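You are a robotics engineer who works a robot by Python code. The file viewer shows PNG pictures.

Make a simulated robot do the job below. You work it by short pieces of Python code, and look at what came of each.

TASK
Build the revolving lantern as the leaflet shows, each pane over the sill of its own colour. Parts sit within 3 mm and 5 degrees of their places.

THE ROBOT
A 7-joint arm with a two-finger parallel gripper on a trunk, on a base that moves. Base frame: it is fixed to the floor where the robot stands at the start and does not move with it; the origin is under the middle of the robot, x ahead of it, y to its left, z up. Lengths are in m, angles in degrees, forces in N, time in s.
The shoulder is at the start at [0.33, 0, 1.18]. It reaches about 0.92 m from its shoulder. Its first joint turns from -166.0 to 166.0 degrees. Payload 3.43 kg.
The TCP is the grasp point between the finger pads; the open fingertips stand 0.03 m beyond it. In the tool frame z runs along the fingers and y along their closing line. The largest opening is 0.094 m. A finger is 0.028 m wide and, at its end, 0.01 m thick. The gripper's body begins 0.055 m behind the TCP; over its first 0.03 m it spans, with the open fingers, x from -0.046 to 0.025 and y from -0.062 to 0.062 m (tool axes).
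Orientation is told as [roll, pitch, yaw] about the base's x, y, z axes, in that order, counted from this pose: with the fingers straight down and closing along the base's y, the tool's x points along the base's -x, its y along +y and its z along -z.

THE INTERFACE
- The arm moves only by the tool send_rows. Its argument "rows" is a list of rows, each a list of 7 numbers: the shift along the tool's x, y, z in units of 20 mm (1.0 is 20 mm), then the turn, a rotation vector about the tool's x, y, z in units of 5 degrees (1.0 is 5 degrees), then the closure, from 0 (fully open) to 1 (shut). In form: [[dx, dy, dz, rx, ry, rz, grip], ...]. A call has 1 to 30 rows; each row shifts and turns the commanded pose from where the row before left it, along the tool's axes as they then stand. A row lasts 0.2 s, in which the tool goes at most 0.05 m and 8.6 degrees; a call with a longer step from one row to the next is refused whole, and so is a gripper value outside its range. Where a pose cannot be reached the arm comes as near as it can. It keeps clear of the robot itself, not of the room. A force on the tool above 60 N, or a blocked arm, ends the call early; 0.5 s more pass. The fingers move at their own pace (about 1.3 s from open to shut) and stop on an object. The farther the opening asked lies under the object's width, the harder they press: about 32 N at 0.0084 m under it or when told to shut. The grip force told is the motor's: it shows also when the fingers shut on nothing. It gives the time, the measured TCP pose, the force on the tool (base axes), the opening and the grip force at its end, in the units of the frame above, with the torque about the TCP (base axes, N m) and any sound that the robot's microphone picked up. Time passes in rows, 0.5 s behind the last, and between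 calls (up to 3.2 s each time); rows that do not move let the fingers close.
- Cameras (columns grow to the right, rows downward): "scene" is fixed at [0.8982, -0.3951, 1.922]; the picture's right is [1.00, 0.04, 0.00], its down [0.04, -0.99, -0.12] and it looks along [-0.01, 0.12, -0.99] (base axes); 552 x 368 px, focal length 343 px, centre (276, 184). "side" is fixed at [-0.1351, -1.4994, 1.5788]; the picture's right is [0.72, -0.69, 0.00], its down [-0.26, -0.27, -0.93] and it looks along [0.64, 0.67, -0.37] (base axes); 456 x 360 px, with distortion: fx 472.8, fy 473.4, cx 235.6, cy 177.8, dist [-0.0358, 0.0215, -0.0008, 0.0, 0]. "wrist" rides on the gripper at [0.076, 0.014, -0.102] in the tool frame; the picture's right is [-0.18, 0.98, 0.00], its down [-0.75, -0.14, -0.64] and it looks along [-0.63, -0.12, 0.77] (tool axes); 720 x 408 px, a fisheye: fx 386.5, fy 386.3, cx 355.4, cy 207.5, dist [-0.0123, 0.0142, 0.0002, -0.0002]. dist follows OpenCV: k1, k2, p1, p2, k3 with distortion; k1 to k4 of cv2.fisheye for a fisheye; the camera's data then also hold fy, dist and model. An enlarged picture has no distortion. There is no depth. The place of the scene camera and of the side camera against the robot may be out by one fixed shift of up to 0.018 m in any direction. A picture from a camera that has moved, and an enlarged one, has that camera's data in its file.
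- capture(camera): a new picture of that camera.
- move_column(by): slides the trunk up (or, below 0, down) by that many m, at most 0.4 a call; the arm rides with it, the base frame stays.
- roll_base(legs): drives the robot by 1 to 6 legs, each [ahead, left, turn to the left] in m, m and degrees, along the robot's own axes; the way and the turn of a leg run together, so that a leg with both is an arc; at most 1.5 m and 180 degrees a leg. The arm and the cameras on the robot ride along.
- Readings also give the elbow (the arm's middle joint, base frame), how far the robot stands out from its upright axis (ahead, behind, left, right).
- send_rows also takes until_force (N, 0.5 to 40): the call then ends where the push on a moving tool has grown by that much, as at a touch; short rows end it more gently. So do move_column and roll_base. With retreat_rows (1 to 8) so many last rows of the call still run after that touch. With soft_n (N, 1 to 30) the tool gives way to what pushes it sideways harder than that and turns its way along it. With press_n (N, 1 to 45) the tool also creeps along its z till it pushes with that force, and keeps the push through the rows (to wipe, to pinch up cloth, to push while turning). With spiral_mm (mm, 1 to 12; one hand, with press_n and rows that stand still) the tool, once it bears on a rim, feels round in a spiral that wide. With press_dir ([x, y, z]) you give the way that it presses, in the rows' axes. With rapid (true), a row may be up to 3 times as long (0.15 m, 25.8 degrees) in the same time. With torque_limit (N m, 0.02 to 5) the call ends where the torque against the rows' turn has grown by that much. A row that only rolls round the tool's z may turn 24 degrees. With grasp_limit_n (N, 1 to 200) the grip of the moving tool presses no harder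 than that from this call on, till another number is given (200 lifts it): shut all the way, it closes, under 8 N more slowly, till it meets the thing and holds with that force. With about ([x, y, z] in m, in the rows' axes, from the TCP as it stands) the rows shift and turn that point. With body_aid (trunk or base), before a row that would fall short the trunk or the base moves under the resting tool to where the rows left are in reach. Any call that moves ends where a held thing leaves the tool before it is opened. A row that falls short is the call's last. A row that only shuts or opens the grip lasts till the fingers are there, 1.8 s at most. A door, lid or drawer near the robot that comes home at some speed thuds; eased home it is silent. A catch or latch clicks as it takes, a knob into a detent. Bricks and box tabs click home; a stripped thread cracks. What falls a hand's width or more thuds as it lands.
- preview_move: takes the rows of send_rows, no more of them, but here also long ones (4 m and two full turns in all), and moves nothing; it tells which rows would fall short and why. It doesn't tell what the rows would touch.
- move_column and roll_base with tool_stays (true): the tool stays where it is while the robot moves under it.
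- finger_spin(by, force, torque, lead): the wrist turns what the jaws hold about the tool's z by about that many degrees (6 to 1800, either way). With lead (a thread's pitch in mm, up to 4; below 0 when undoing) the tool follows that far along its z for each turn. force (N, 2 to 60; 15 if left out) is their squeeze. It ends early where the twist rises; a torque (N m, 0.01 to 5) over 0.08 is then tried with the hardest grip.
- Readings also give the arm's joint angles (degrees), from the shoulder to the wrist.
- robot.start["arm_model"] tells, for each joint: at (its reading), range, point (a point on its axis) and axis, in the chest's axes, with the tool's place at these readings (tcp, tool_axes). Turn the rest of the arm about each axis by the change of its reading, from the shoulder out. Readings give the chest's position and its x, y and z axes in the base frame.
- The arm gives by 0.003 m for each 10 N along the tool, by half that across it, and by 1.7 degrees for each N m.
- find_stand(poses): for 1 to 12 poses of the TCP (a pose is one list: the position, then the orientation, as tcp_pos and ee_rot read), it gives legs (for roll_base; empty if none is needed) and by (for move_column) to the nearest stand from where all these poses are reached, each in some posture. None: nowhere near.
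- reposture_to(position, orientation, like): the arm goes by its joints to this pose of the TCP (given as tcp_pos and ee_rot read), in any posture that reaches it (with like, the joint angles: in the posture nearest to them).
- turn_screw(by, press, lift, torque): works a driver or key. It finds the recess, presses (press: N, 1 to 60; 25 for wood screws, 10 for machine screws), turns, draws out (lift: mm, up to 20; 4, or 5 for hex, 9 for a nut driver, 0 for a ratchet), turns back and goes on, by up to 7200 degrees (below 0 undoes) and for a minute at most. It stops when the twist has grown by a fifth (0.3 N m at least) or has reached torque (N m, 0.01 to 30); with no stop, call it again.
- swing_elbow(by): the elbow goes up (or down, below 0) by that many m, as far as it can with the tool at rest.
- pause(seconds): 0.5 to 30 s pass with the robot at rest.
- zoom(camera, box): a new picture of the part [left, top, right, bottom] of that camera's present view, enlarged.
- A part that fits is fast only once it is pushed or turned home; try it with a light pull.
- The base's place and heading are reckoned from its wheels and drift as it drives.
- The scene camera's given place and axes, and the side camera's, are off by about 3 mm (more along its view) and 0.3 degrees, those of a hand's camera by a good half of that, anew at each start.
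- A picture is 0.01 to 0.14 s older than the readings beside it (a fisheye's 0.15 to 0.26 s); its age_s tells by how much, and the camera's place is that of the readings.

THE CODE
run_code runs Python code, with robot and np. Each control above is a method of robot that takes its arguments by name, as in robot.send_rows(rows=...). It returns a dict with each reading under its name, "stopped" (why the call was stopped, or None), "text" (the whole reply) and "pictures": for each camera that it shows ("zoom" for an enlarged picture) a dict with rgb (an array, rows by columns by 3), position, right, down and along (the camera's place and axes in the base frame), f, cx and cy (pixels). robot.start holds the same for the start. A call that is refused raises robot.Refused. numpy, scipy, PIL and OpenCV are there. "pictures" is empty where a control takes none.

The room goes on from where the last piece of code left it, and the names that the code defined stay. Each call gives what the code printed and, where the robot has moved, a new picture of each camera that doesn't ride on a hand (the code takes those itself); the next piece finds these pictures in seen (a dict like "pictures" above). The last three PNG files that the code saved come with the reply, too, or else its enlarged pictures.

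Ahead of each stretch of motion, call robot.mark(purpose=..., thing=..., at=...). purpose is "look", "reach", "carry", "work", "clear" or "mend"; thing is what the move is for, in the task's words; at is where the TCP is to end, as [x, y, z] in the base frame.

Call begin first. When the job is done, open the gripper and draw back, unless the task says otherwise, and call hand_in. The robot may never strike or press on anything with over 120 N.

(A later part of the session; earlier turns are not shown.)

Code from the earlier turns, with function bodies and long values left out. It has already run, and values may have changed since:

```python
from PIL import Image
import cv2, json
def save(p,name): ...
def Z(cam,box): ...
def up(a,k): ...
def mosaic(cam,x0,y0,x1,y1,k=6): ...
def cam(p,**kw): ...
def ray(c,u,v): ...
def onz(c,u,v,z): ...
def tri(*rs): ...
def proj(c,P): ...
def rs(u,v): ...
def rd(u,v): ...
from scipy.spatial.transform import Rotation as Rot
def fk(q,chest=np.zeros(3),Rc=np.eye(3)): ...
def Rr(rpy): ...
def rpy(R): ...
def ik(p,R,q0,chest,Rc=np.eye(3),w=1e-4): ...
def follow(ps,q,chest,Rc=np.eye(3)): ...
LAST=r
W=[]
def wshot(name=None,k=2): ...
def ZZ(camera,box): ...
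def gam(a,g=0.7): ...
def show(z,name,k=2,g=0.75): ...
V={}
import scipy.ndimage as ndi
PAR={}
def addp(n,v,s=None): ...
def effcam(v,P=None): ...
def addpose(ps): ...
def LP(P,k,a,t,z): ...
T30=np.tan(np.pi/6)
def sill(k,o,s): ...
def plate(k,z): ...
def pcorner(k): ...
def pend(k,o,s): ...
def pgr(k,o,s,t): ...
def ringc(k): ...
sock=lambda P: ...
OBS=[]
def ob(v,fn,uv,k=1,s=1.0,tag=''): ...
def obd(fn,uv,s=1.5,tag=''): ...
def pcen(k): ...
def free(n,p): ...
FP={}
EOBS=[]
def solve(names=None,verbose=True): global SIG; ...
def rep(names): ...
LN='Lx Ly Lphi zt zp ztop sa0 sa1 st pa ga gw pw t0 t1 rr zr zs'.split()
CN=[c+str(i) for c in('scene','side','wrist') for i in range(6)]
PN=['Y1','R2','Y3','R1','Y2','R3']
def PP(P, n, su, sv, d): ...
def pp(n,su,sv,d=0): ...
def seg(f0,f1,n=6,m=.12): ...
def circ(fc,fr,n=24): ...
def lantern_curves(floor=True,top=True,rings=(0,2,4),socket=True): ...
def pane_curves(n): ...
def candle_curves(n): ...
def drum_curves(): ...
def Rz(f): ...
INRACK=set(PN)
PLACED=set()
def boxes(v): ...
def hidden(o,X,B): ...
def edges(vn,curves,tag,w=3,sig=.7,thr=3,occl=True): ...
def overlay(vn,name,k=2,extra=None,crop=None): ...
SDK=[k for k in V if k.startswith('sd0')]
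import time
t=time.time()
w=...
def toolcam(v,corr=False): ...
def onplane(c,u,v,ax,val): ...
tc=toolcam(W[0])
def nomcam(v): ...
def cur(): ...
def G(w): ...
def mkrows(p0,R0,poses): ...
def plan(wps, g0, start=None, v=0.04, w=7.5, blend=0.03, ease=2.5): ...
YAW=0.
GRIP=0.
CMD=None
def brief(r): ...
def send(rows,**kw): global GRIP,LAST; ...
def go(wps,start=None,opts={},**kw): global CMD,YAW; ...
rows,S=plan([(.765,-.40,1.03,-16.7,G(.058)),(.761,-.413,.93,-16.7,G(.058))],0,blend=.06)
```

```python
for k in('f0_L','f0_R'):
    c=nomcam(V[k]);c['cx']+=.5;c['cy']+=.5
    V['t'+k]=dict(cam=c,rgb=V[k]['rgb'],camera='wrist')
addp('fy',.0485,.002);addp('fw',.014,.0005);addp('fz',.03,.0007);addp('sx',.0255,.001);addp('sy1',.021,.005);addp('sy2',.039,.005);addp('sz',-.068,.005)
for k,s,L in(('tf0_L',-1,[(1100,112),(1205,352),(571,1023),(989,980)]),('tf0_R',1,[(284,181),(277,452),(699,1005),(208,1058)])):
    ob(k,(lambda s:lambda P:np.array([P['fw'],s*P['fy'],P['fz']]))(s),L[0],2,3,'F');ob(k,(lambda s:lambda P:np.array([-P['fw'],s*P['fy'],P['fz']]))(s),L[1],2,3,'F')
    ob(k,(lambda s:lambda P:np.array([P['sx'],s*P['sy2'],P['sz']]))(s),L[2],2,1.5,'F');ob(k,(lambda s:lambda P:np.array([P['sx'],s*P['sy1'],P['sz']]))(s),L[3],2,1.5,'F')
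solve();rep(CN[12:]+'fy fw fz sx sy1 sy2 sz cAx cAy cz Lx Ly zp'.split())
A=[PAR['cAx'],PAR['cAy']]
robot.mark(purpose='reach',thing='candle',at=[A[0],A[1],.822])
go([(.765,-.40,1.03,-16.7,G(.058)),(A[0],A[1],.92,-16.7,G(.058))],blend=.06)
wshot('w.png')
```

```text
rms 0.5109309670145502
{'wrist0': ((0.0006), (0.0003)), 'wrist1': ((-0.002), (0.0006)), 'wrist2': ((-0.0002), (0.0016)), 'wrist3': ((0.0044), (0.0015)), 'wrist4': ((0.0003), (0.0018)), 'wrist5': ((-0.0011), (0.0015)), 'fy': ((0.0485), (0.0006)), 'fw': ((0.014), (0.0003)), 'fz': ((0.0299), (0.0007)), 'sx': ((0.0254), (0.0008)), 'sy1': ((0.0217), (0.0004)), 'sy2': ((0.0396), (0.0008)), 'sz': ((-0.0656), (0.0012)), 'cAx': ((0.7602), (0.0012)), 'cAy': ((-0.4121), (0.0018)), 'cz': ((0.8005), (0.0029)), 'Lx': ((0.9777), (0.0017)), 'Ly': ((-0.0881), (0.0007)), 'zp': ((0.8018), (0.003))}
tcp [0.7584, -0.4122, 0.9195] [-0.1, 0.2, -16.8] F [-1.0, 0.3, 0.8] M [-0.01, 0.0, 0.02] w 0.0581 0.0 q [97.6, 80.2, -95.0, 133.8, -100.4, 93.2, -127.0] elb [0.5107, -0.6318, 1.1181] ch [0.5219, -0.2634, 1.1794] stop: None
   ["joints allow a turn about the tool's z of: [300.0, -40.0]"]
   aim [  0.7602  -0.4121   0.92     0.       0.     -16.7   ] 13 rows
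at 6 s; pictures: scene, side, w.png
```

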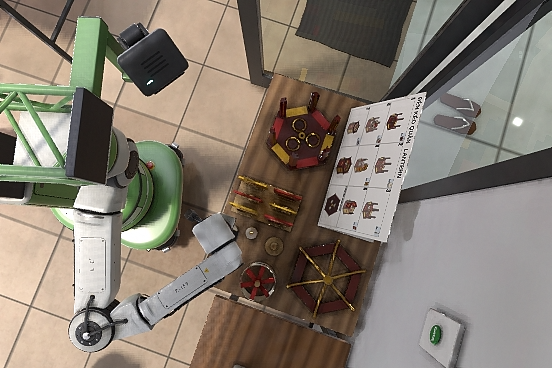

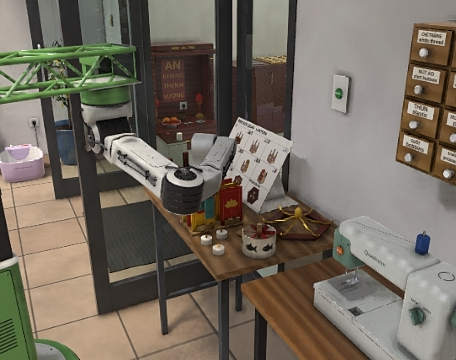

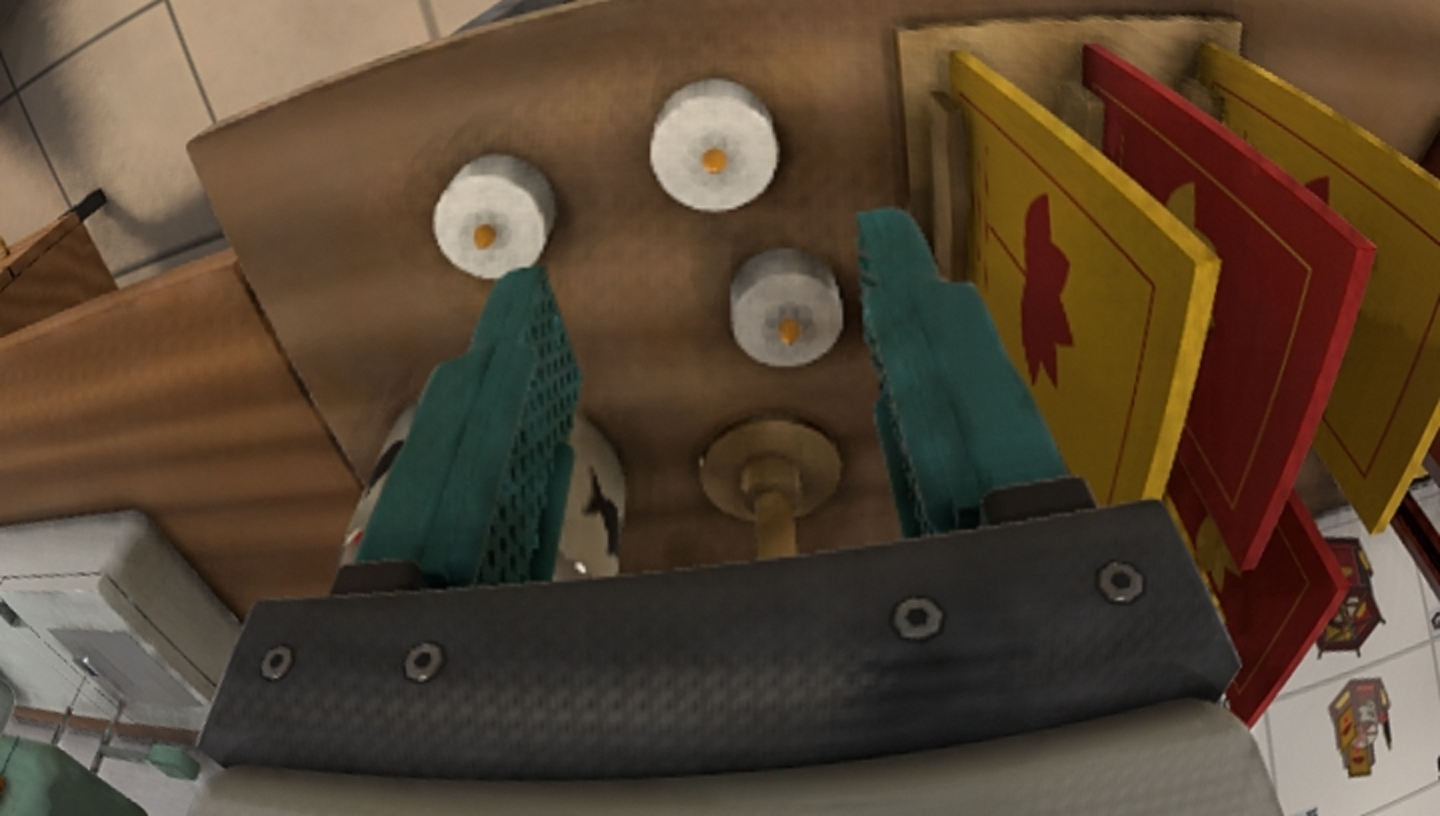

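```python
NP=[0]
def wz(name,box,pose):
    v=ZZ('wrist',box);v['grip']=LAST['grip_width'];v['pose']=pose;addpose(pose);V[name]=v;return v
wz('w1_c',[200,20,440,270],'p1');wz('w1_p',[440,0,700,280],'p1')
print(toolcam(V['w1_c']));print(V['w1_c']['cam'],W[-1]['cam'])
def cand_bot(n): return [circ(lambda P:np.array([P['c'+n+'x'],P['c'+n+'y'],P['zt']]),lambda P:P['cR'],24)]
for vn in('w1_c','w1_p'):
    ex=np.vstack([g(PAR)[0] for n in 'ABC' for g in candle_curves(n)]+[g(PAR)[0] for n in PN for g in pane_curves(n)])
    overlay(vn,vn+'.png',2,extra=ex)
```

```text
{'position': array([ 0.0763,  0.0142, -0.1023]), 'right': array([-0.1832,  0.983 , -0.0025]), 'down': array([-0.7533, -0.142 , -0.6422]), 'along': array([-0.6317, -0.1158,  0.7665]), 'f': 977.3, 'cx': 469.2, 'cy': 550.9, 'age_s': 0.215}
{'position': array([ 0.6898, -0.3765,  1.022 ]), 'right': array([0.4595, 0.8881, 0.0001]), 'down': array([ 0.6826, -0.3533,  0.6398]), 'along': array([ 0.5683, -0.2939, -0.7685]), 'f': 977.3, 'cx': 469.2, 'cy': 550.9, 'age_s': 0.215} {'position': array([ 0.6898, -0.3765,  1.022 ]), 'right': array([0.4595, 0.8881, 0.0001]), 'down': array([ 0.6826, -0.3533,  0.6398]), 'along': array([ 0.5683, -0.2939, -0.7685]), 'f': 386.5, 'cx': 355.4, 'cy': 207.5, 'fy': 386.3, 'dist': array([-0.0123,  0.0142,  0.0002, -0.0002]), 'model': 'fisheye', 'age_s': 0.215}
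at 6 s; pictures: w1_c.png, w1_p.png
```

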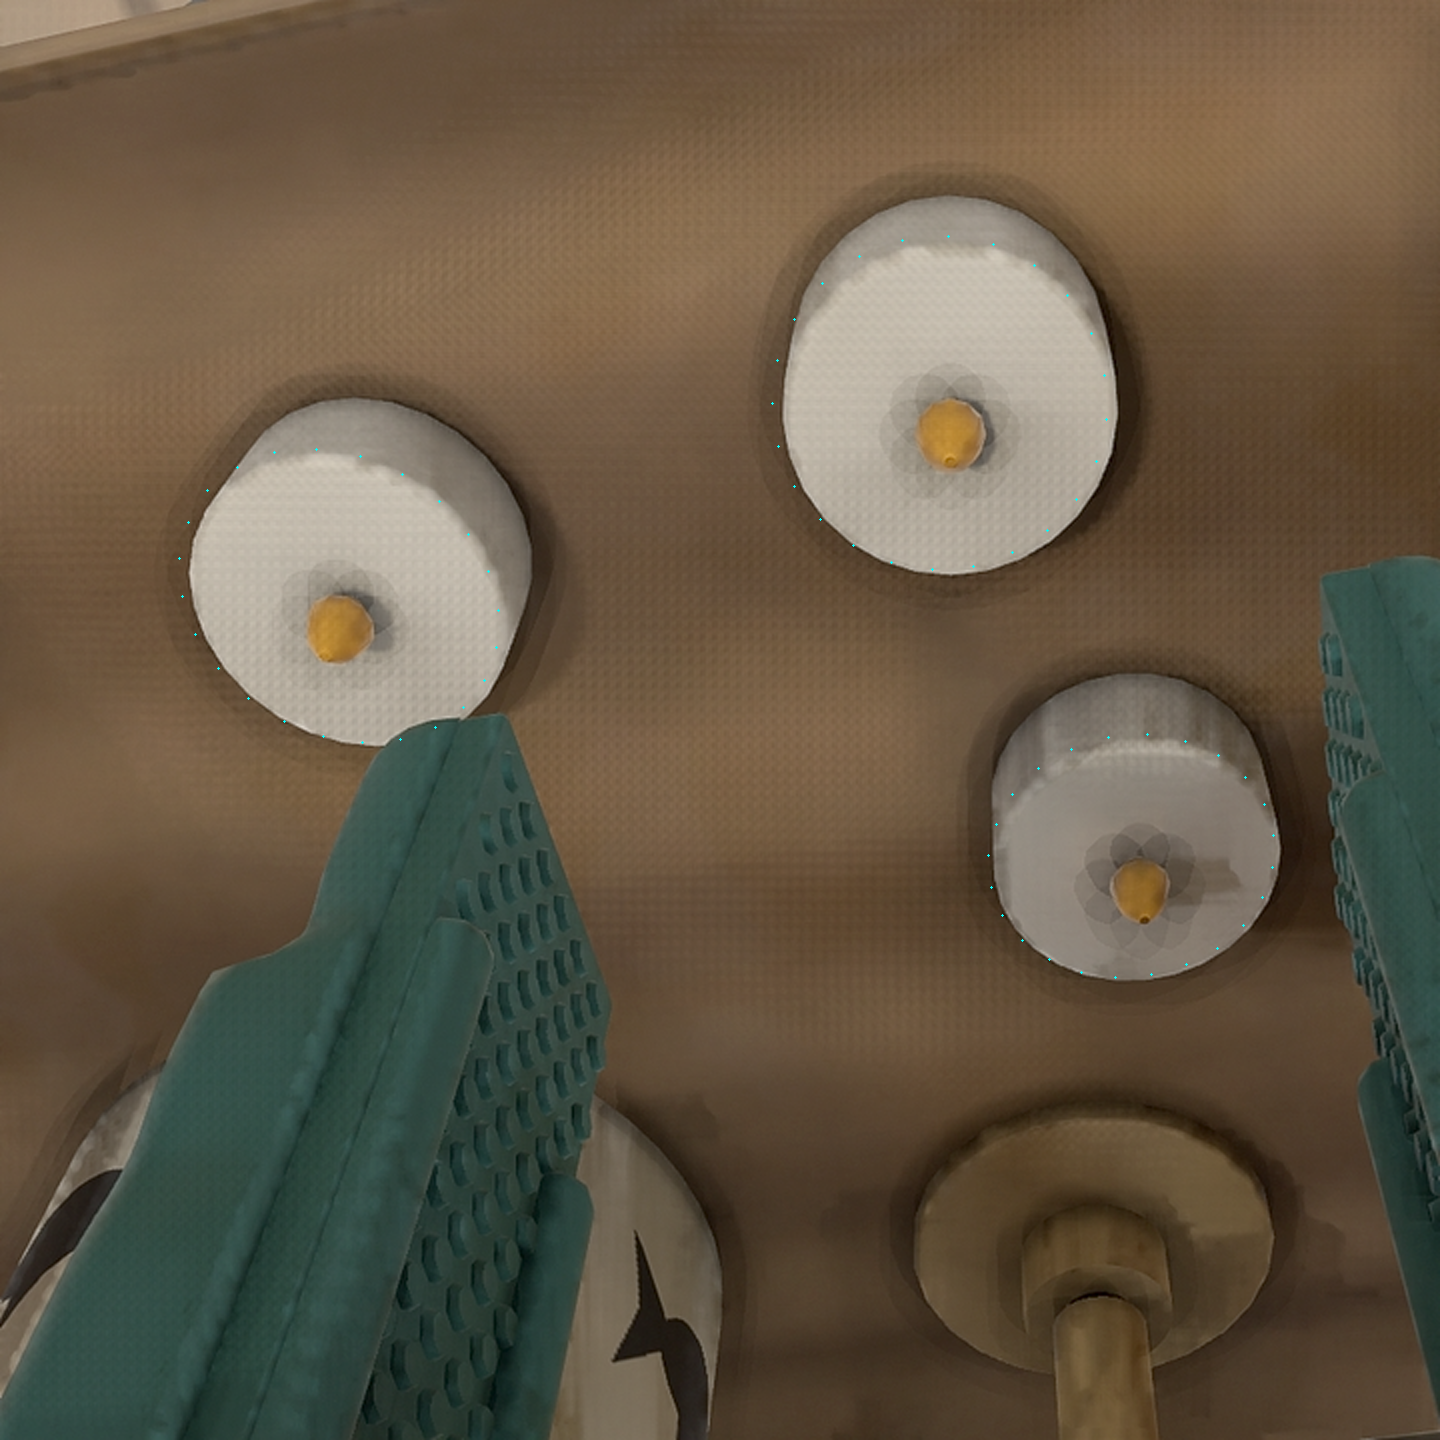

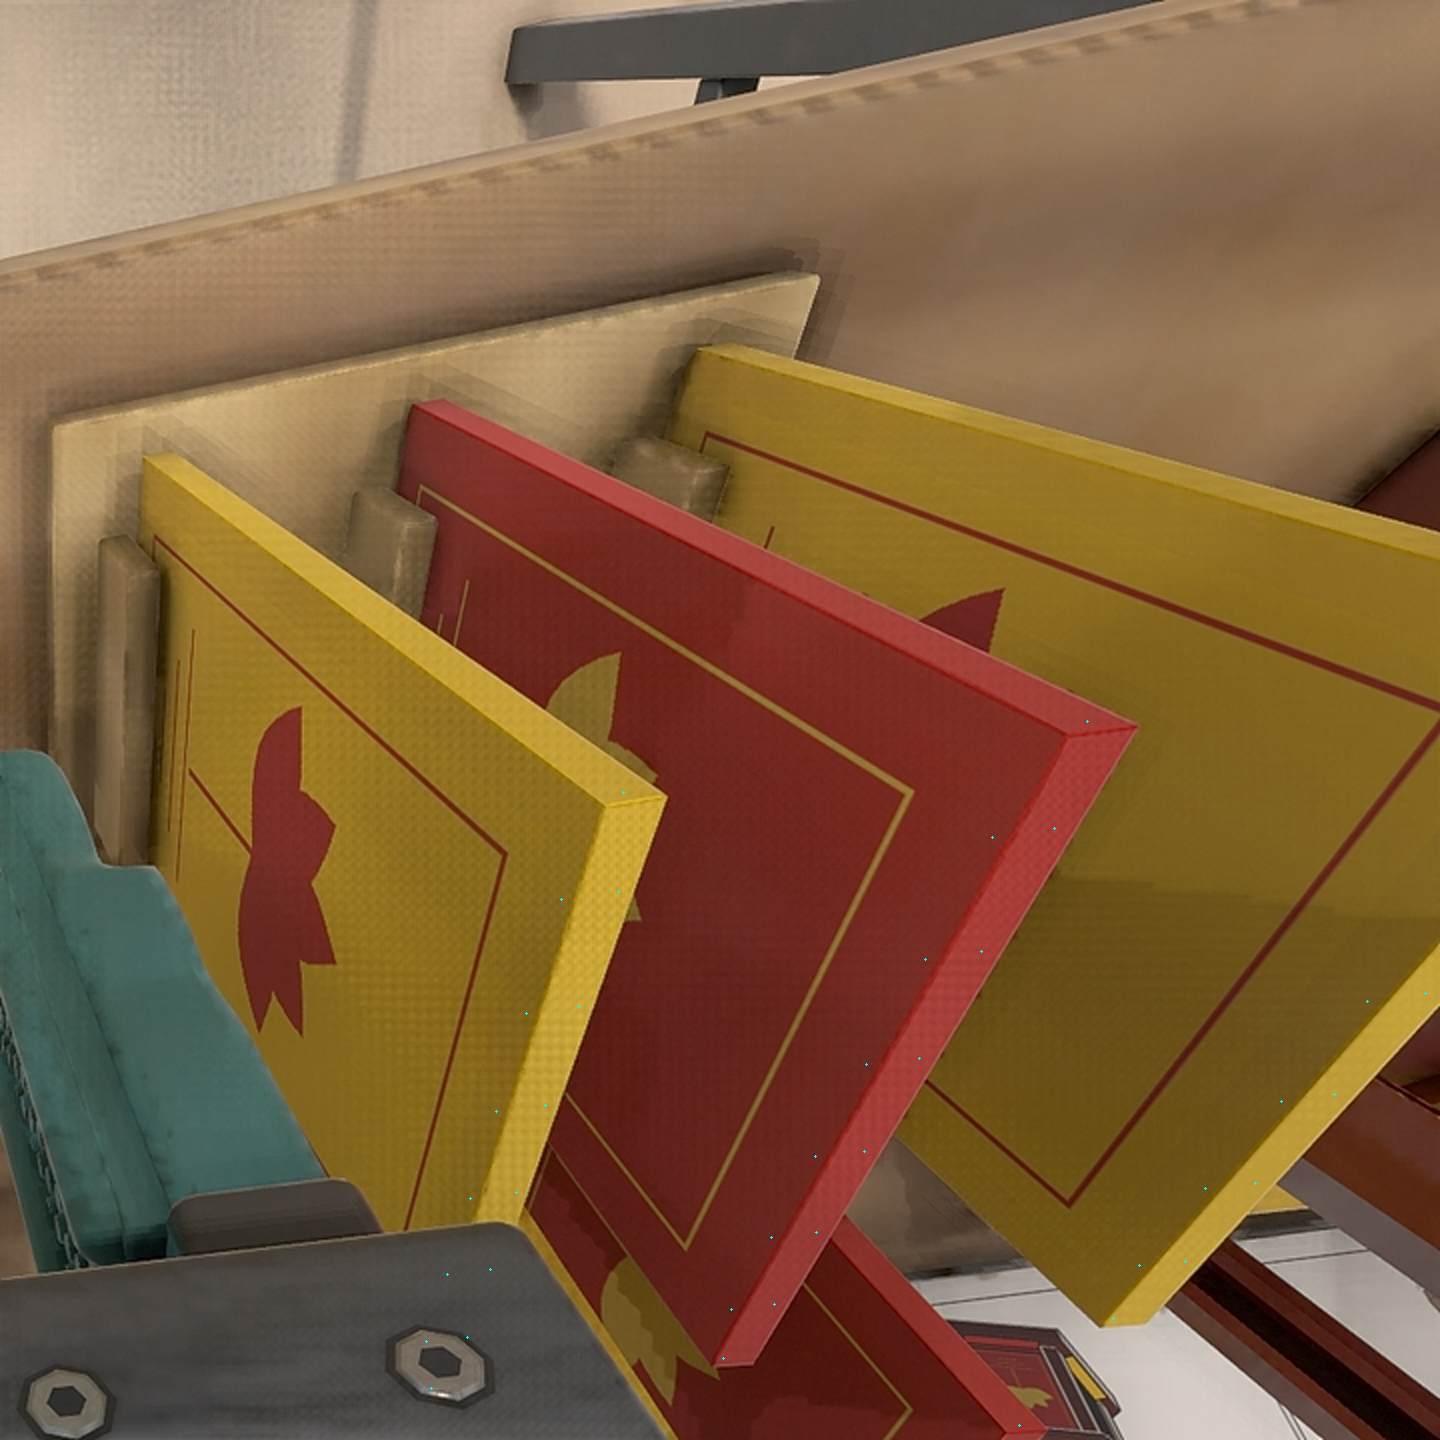

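```python
for n,L in dict(Y3=[(606,806),(667,797),None,None,(144,458),(172,453)],R2=[(1066,737),(1137,727),(714,1366),(753,1363),(414,405),(445,400)],Y1=[None,None,(1101,1327),(1144,1324),(700,349),(730,345)]).items():
    for uv,a in zip(L,[(-1,-1,0),(-1,1,0),(1,-1,0),(1,1,0),(-1,-1,1),(-1,1,1)]):
        if uv: ob('w1_p',pp(n,*a),uv,2,1,n)
def ftip(n): return lambda P:np.array([P['c'+n+'x'],P['c'+n+'y'],P['cfz']])
for n,uv in dict(A=(950,462),B=(1144,920),C=(326,658)).items(): ob('w1_c',ftip(n),uv,2,1,'flame'+n)
def arc(fc,fr,a0,a1,n=10):
    t=np.radians(np.linspace(a0,a1,n));u=np.stack([np.cos(t),np.sin(t),0*t],1);w=np.stack([-np.sin(t),np.cos(t),0*t],1)
    return lambda P:(fc(P)+fr(P)*u,w)
def cand_sil(vn,n):
    o=effcam(V[vn])['position'];a=np.degrees(np.arctan2(PAR['c'+n+'y']-o[1],PAR['c'+n+'x']-o[0]))
    return [arc(lambda P:np.array([P['c'+n+'x'],P['c'+n+'y'],P['cz']]),lambda P:P['cR'],a-85,a+85,12),arc(lambda P:np.array([P['c'+n+'x'],P['c'+n+'y'],P['zt']]),lambda P:P['cR'],a+125,a+235,8)]
solve()
for n in 'ABC':
    for vn in['w1_c','w0_drum','w0_rack','sd0_11','sd0_01']: edges(vn,cand_sil(vn,n),'c'+n,w=6 if vn[0]=='w' else 4,sig=1.2)
solve()
rep(LN+['ro','ri','so','si']);rep(CN[12:]);rep(['Pw','Pt','Ph','Pz']);rep('cAx cAy cBx cBy cCx cCy cR cz cfz'.split());rep([f'p{j}_{i}' for j in(0,1) for i in range(6)])
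overlay('w1_c','a.png',1.5)
```

```text
rms 0.5238810330720352
rms 0.5131188241433645
{'Lx': ((0.9778), (0.0012)), 'Ly': ((-0.088), (0.0006)), 'Lphi': ((-0.2906), (0.0016)), 'zt': ((0.7839), (0.0017)), 'zp': ((0.8027), (0.0017)), 'ztop': ((0.9421), (0.0016)), 'sa0': ((0.0757), (0.0002)), 'sa1': ((0.1024), (0.0002)), 'st': ((0.0369), (0.0001)), 'pa': ((0.1043), (0.0003)), 'ga': ((0.0877), (0.0002)), 'gw': ((0.003), (0.0001)), 'pw': ((0.006), (0.0001)), 't0': ((0.0388), (0.0001)), 't1': ((0.044), (0.0001)), 'rr': ((0.0399), (0.0001)), 'zr': ((0.8095), (0.0017)), 'zs': ((0.8185), (0.0017)), 'ro': ((0.0229), (0.0001)), 'ri': ((0.0195), (0.0001)), 'so': ((0.011), (0.0001)), 'si': ((0.0051), (0.0001))}
{'wrist0': ((0.0005), (0.0002)), 'wrist1': ((-0.0022), (0.0005)), 'wrist2': ((-0.0002), (0.0016)), 'wrist3': ((0.0029), (0.0011)), 'wrist4': ((0.0008), (0.0014)), 'wrist5': ((-0.0018), (0.0013))}
{'Pw': ((0.0432), (0.0001)), 'Pt': ((0.0024), (0.0)), 'Ph': ((0.1333), (0.0004)), 'Pz': ((0.9279), (0.0016))}
{'cAx': ((0.7611), (0.0009)), 'cAy': ((-0.4115), (0.0006)), 'cBx': ((0.8256), (0.001)), 'cBy': ((-0.4165), (0.0007)), 'cCx': ((0.7486), (0.0009)), 'cCy': ((-0.4862), (0.0007)), 'cR': ((0.0188), (0.0001)), 'cz': ((0.8015), (0.0017)), 'cfz': ((0.8142), (0.0017))}
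{'p0_0': ((-0.0), (0.0004)), 'p0_1': ((0.0001), (0.0004)), 'p0_2': ((0.0001), (0.0004)), 'p0_3': ((0.0008), (0.0011)), 'p0_4': ((0.0), (0.0011)), 'p0_5': ((-0.0001), (0.001)), 'p1_0': ((-0.0), (0.0004)), 'p1_1': ((-0.0001), (0.0003)), 'p1_2': ((-0.0001), (0.0004)), 'p1_3': ((-0.0005), (0.0011)), 'p1_4': ((-0.0004), (0.0011)), 'p1_5': ((-0.0008), (0.001))}
at 6 s; pictures: a.png
```

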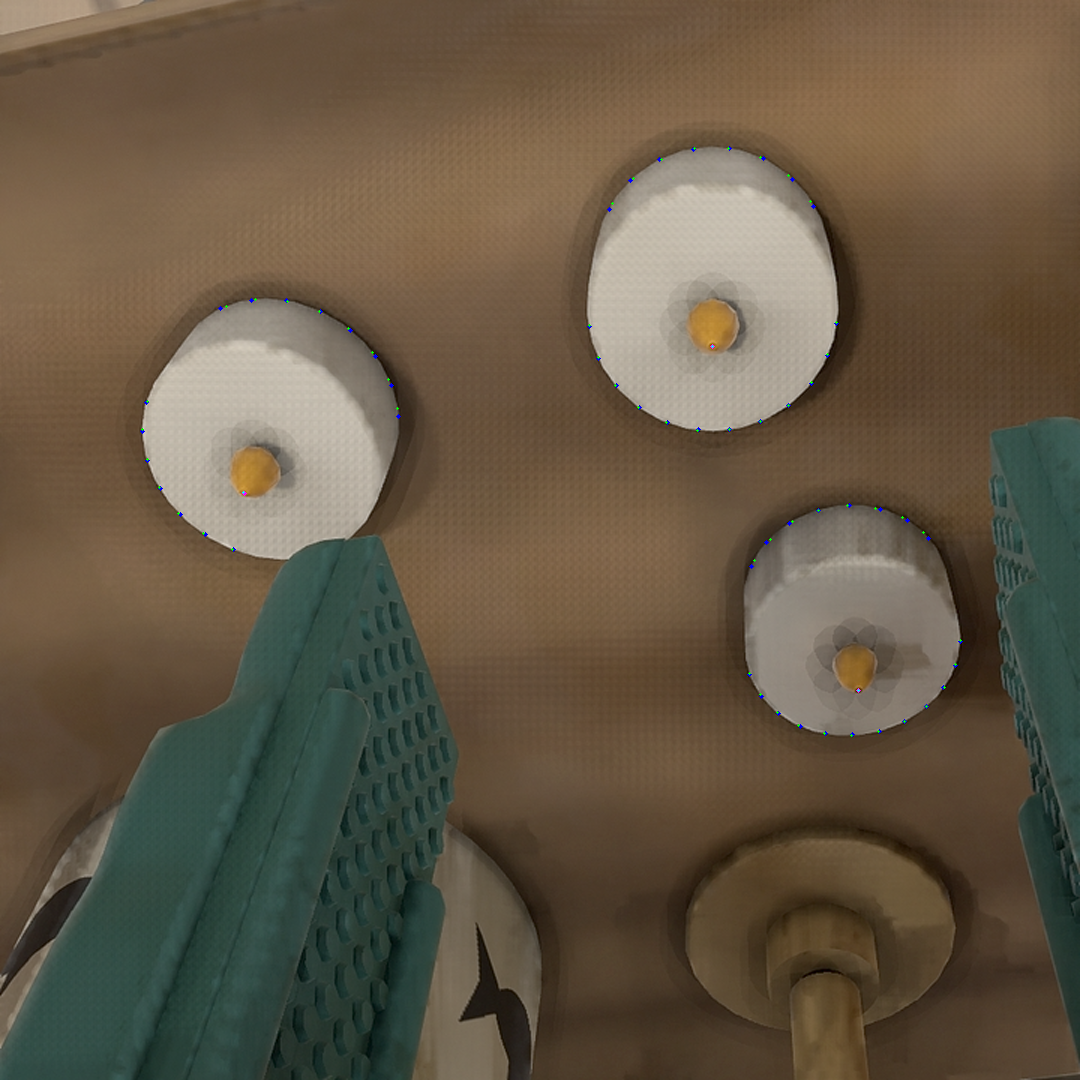

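```python
MT=[]
def addmount(c,tcp,rot):
    R=Rr(rot);MT.append((R.T@(c['position']-tcp),R.T@np.stack([c['right'],c['down'],c['along']],1)))
for w_ in W: addmount(w_['cam'],w_['tcp'],w_['rot'])
addmount(cam(w) if isinstance(w,dict) else dict(position=np.array([0.564,0.1538,1.2463]),right=np.array([0.1832,0.9831,0.0009]),down=np.array([0.7538,-0.141,0.6418]),along=np.array([0.631,-0.1169,-0.7669])),np.array([0.6402,0.1398,1.1455]),[.1,-.1,0])
def mount():
    p=np.mean([m[0] for m in MT],0);R=Rot.from_matrix([m[1] for m in MT]).mean().as_matrix();return p,R
def now(name=None,v=True):
    i=wshot(name);c=W[i]['cam'];addmount(c,W[i]['tcp'],W[i]['rot']);mp,mR=mount()
    Rc=Rot.from_matrix(np.stack([c['right'],c['down'],c['along']],1)).as_matrix()@mR.T;pc=c['position']-Rc@mp
    e=rpy(Rc);e[2]+=360*round((YAW-e[2])/360);e2=np.array(LAST['ee_rot'],float);e2[2]+=360*round((YAW-e2[2])/360)
    if v: print('by cam',pc,e.round(2),'read',LAST['tcp_pos'],LAST['ee_rot'])
    return .7*pc+.3*W[i]['tcp'],.7*e+.3*e2
st=now();print(mount())
A=[PAR['cAx'],PAR['cAy']]
rows,S=plan([(A[0],A[1],.8228,-16.7,G(.058))],GRIP,st,v=.03)
rows+=[[0,0,0,0,0,0,G(.029)]]
r=send(rows);YAW=-16.7
st=now('w.png')
```

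```text
by cam [ 0.7585 -0.4119  0.92  ] [  0.     0.14 -16.8 ] read [0.7584, -0.4122, 0.9195] [-0.1, 0.2, -16.8]
(array([ 0.0763,  0.0141, -0.1018]), array([[-0.1833, -0.754 , -0.6308],
       [ 0.9831, -0.1409, -0.1172],
       [-0.0005, -0.6416,  0.7671]]))
tcp [0.7615, -0.413, 0.822] [0.0, 0.1, -16.7] F [0.4, 0.2, -0.3] M [0.01, -0.01, 0.03] w 0.0357 22.1 q [98.5, 73.9, -108.2, 128.4, -113.8, 86.4, -130.1] elb [0.506, -0.6186, 1.0626] ch [0.5217, -0.2645, 1.1776] stop: None
   ["joints allow a turn about the tool's z of: [320.0, -50.0]"]
by cam [ 0.7611 -0.4126  0.8232] [ -0.06   0.05 -16.73] read [0.7615, -0.413, 0.822] [0.0, 0.1, -16.7]
at 9 s; pictures: scene, side, w.png
```

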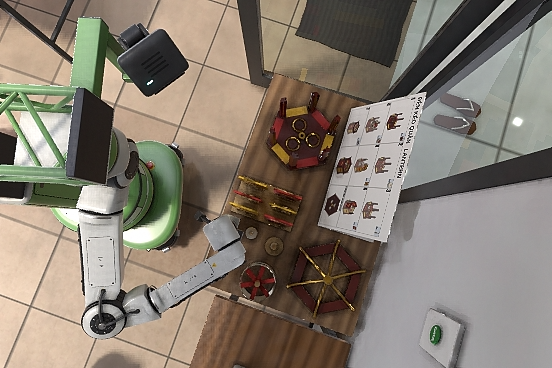

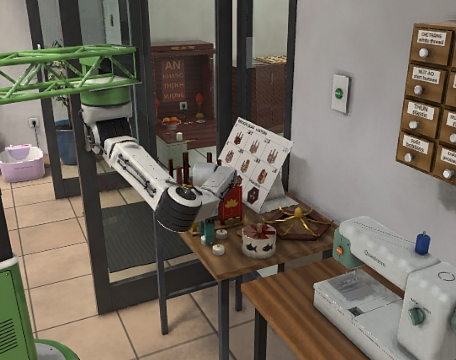

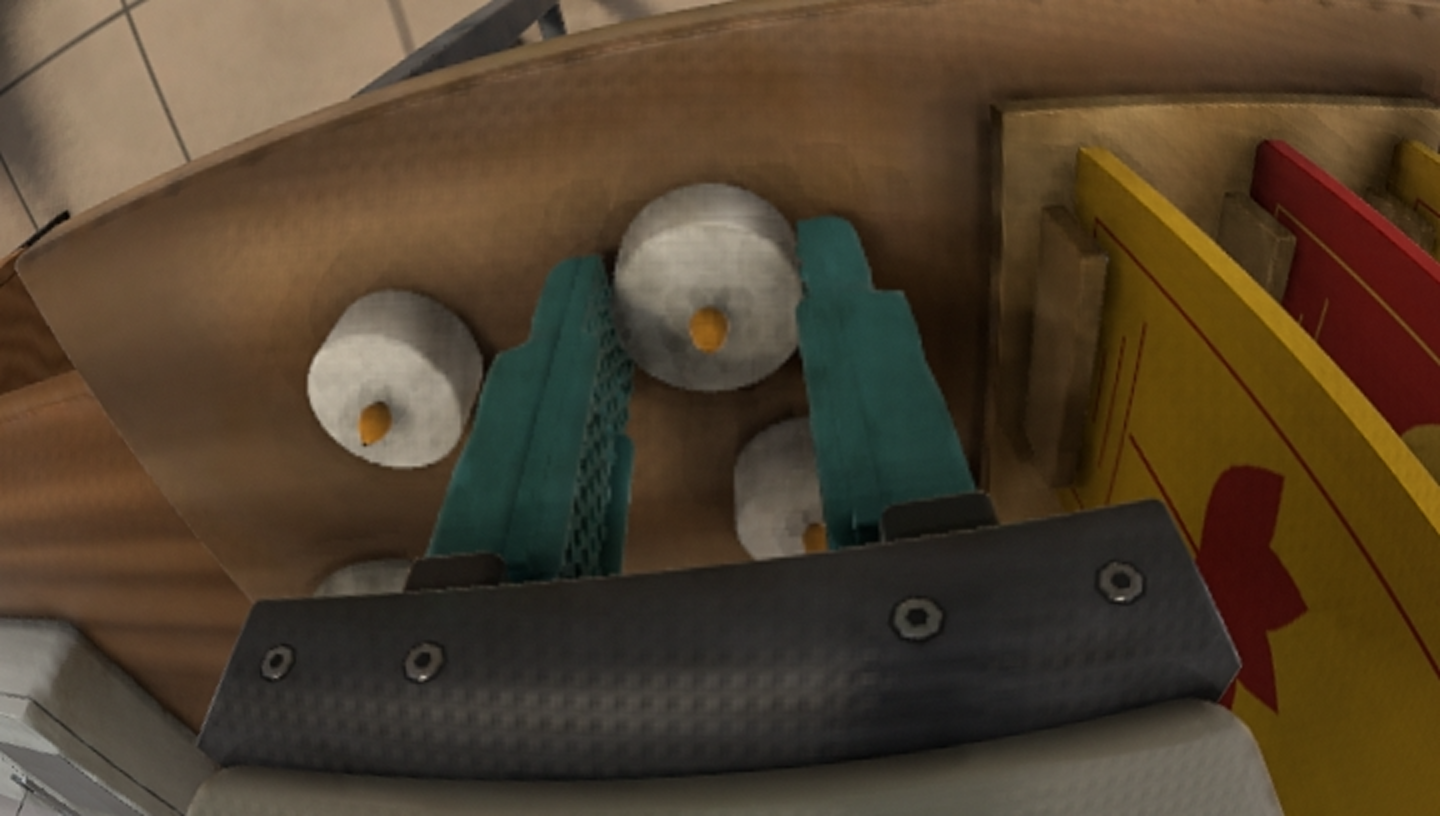

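```python
wz('w2_c',[140,70,440,290],'p2');wz('w2_p',[480,30,720,300],'p2')
T=ringc(0)(PAR);print(T)
robot.mark(purpose='carry',thing='candle',at=[T[0],T[1],.842])
g=GRIP
go([(st[0][0],st[0][1],1.01,-16.7,g),(T[0],T[1],1.03,-16.7,g),(T[0],T[1],.99,-16.7,g)],start=st,blend=[.04,.03])
st=now('w.png')
wz('w3_l',[220,0,520,290],'p3');show(V['w3_l'],'a.png')
z=ZZ('side',[160,90,260,190]);show(z,'b.png',2.5)
```

```text
[ 1.016  -0.0994  0.8095]
tcp [1.016, -0.0958, 0.9904] [0.0, 0.1, -16.7] F [1.1, -0.2, 0.8] M [-0.03, 0.04, 0.0] w 0.0355 22.0 q [26.1, 91.0, -88.4, 85.6, -89.0, 91.6, -103.9] elb [0.8708, -0.3942, 1.1852] ch [0.5218, -0.2643, 1.1772] stop: None
   ["joints allow a turn about the tool's z of: [270.0, -60.0]"]
   aim [  1.016   -0.0994   0.99     0.       0.     -16.7   ] 18 rows
by cam [ 1.0149 -0.0957  0.9905] [  0.09   0.16 -16.77] read [1.016, -0.0958, 0.9904] [0.0, 0.1, -16.7]
at 13 s; pictures: scene, side, w.png, a.png, b.png
```

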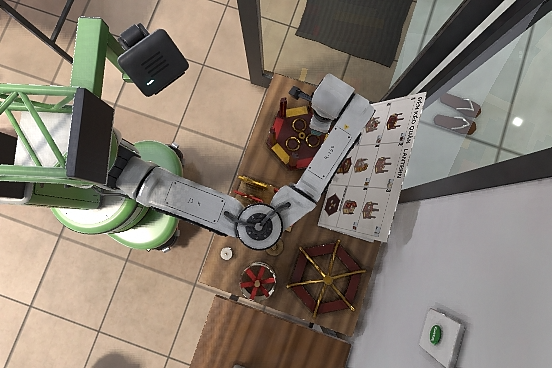

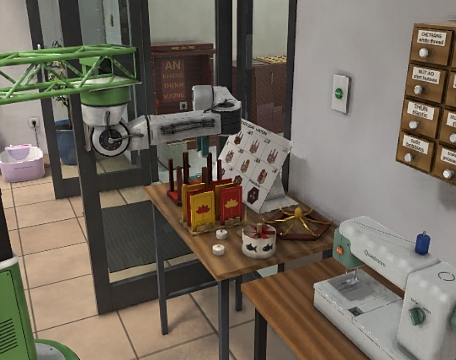

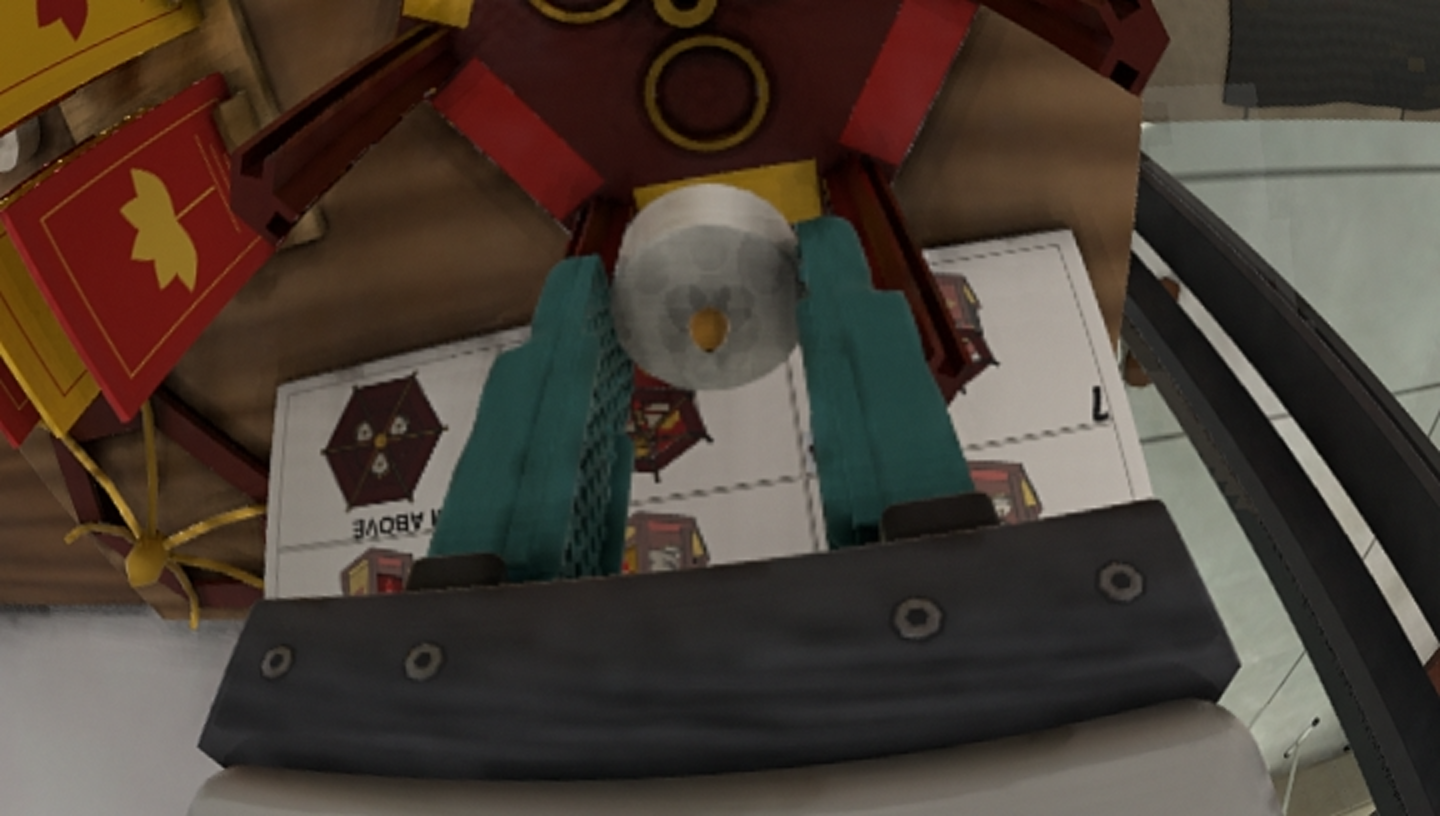

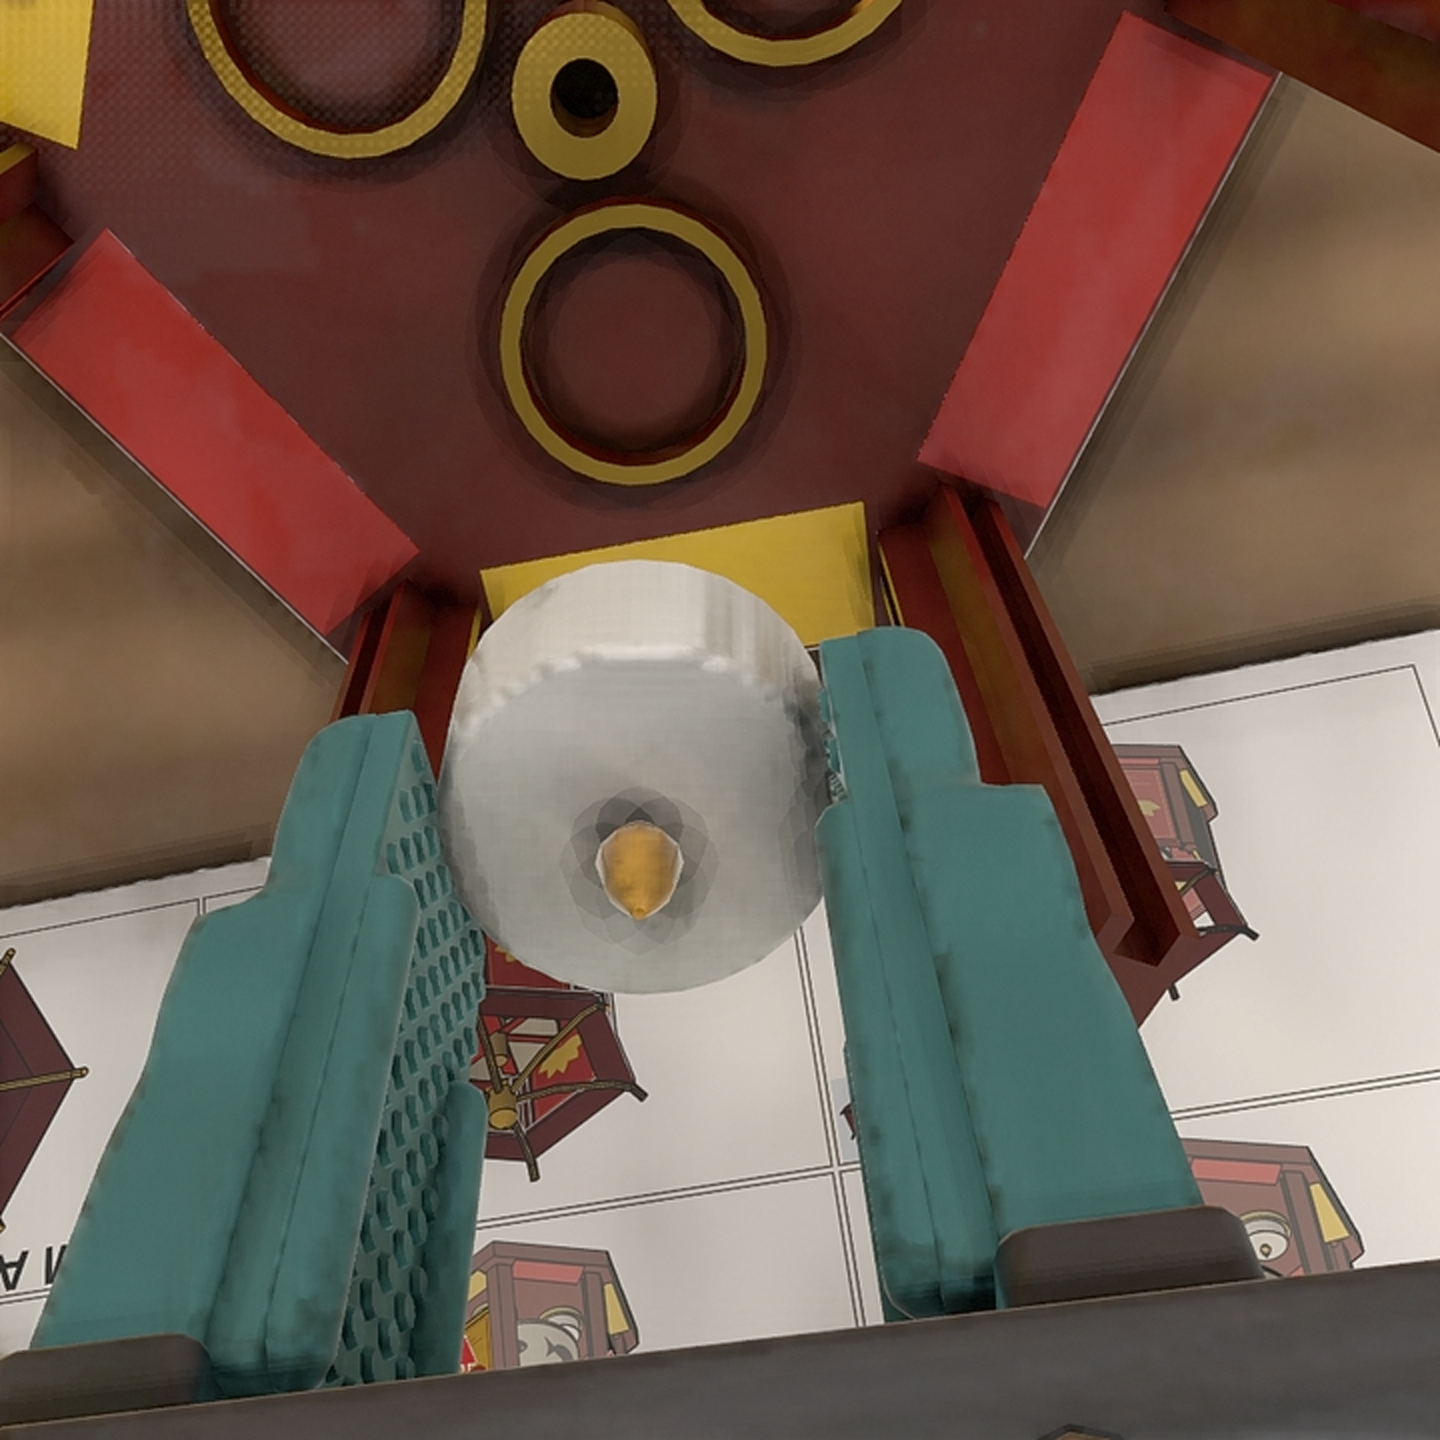

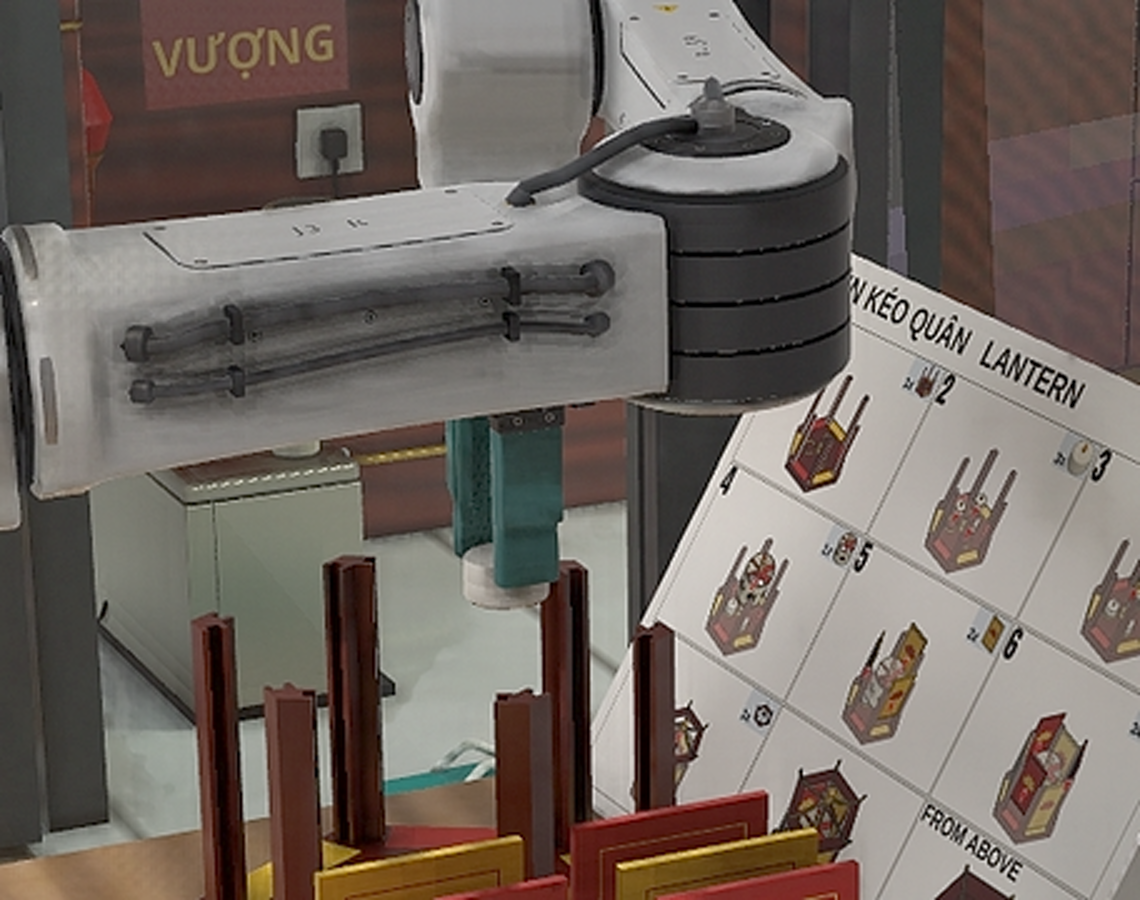

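```python
wz('w3_r',[480,0,640,120],'p3');wz('w3_ll',[0,0,240,230],'p3')
V['w3_l']['extra']=[(np.array([1.015,-.0957,.962]),np.eye(3),np.array([.02,.02,.013]))]
addp('hAx',PAR['cAx'],.003);addp('hAy',PAR['cAy'],.003)
def cs(vn,n):
    o=effcam(V[vn])['position'];a=np.degrees(np.arctan2(PAR[n+'y']-o[1],PAR[n+'x']-o[0]))
    return [arc(lambda P:np.array([P[n+'x'],P[n+'y'],P['cz']]),lambda P:P['cR'],a-45,a+45,8),arc(lambda P:np.array([P[n+'x'],P[n+'y'],P['zt']]),lambda P:P['cR'],a+125,a+235,10)]
def pane_vert(n,su=-1): return [seg(pp(n,su,s,0),pp(n,su,s,1),8,.05) for s in(-1,1)]
def refine_pose(ps,jobs,ws=(10,5,2.5)):
    for w_ in ws:
        for vn,cv,tag,*k in jobs: edges(vn,cv() if callable(cv) else cv,tag,w=w_,**(k[0] if k else {}))
        keepO,keepE=OBS[:],EOBS[:]
        OBS[:]=[o for o in OBS if V[o[0]].get('pose')==ps];EOBS[:]=[o for o in EOBS if V[o[0]].get('pose')==ps]
        solve([f'{ps}_{i}' for i in range(6)],verbose=w_==ws[-1]);OBS[:],EOBS[:]=keepO,keepE
    print(ps,np.array([PAR[f'{ps}_{i}'] for i in range(6)]))
for fn,uv in[(sill(4,0,1),(77,149)),(sill(5,0,-1),(107,229)),(sill(5,0,1),(420,550)),(sill(5,1,1),(326,635)),(sill(5,1,-1),(14,342)),(sill(0,0,-1),(481,571)),(sill(0,0,1),(864,502)),(sill(1,0,-1),(917,460)),(sill(1,1,-1),(1044,508)),(sill(1,0,1),(1124,11)),(sock,(585,96))]: ob('w3_l',fn,uv,2,1,'L')
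refine_pose('p3',[],ws=(3,))
refine_pose('p3',[('w3_l',lantern_curves,'L'),('w3_r',lantern_curves,'L'),('w3_ll',lantern_curves,'L'),('w3_ll',lambda:pane_curves('R1')+pane_vert('R1'),'R1',dict(sig=1.5))],ws=(5,3))
refine_pose('p2',[('w2_c',lambda:cand_sil('w2_c','C'),'cC',dict(sig=1.5)),('w2_p',lambda:pane_vert('Y3'),'Y3',dict(sig=1.5,occl=False))],ws=(8,4))
edges('w2_c',cs('w2_c','hA'),'hA',w=8,sig=1,occl=False)
solve();edges('w2_c',cs('w2_c','hA'),'hA',w=3,sig=1,occl=False);solve()
rep(LN+['ro','ri']);rep(CN[12:]);rep('hAx hAy cAx cAy cR'.split())
for p in('p0','p1','p2','p3'): print(np.array([PAR[f'{p}_{i}'] for i in range(6)]))
overlay('w2_c','a.png',1.5);overlay('w3_l','b.png',1.5)
z=ZZ('scene',[285,65,385,165]);show(z,'c.png',2.5)
```

```text
rms 1.1614694932086234
p3 [-0.001   0.001  -0.0001 -0.0034 -0.0039 -0.0021]
rms 0.6851782876123246
p3 [-0.0013  0.0017 -0.0002 -0.0018 -0.0021 -0.0024]
rms 0.765280957350956
p2 [-0.0001  0.0013  0.0006 -0.0026 -0.0001 -0.0005]
rms 0.5091418960482054
rms 0.5090613109621249
{'Lx': ((0.9782), (0.0008)), 'Ly': ((-0.0871), (0.0005)), 'Lphi': ((-0.2895), (0.0011)), 'zt': ((0.782), (0.0014)), 'zp': ((0.8005), (0.0014)), 'ztop': ((0.9402), (0.0014)), 'sa0': ((0.0759), (0.0001)), 'sa1': ((0.1026), (0.0002)), 'st': ((0.0369), (0.0001)), 'pa': ((0.1046), (0.0002)), 'ga': ((0.0878), (0.0001)), 'gw': ((0.0031), (0.0)), 'pw': ((0.0061), (0.0)), 't0': ((0.0389), (0.0001)), 't1': ((0.0441), (0.0001)), 'rr': ((0.04), (0.0001)), 'zr': ((0.8072), (0.0014)), 'zs': ((0.8162), (0.0014)), 'ro': ((0.0229), (0.0)), 'ri': ((0.0196), (0.0))}
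{'wrist0': ((0.0006), (0.0002)), 'wrist1': ((-0.0023), (0.0005)), 'wrist2': ((0.0009), (0.0015)), 'wrist3': ((0.0025), (0.0009)), 'wrist4': ((0.0007), (0.0011)), 'wrist5': ((-0.0031), (0.001))}
{'hAx': ((0.7613), (0.0008)), 'hAy': ((-0.4121), (0.0005)), 'cAx': ((0.7613), (0.0008)), 'cAy': ((-0.4114), (0.0005)), 'cR': ((0.0188), (0.0001))}
[ 0.0006 -0.0005 -0.0002  0.0019  0.0006  0.0003]
[ 0.     -0.0008 -0.0001  0.0003 -0.     -0.0007]
[ 0.      0.0006  0.0005 -0.0013  0.0002  0.0001]
[-0.0005  0.0007 -0.0001 -0.001  -0.0012 -0.0019]
at 13 s; pictures: a.png, b.png, c.png
```

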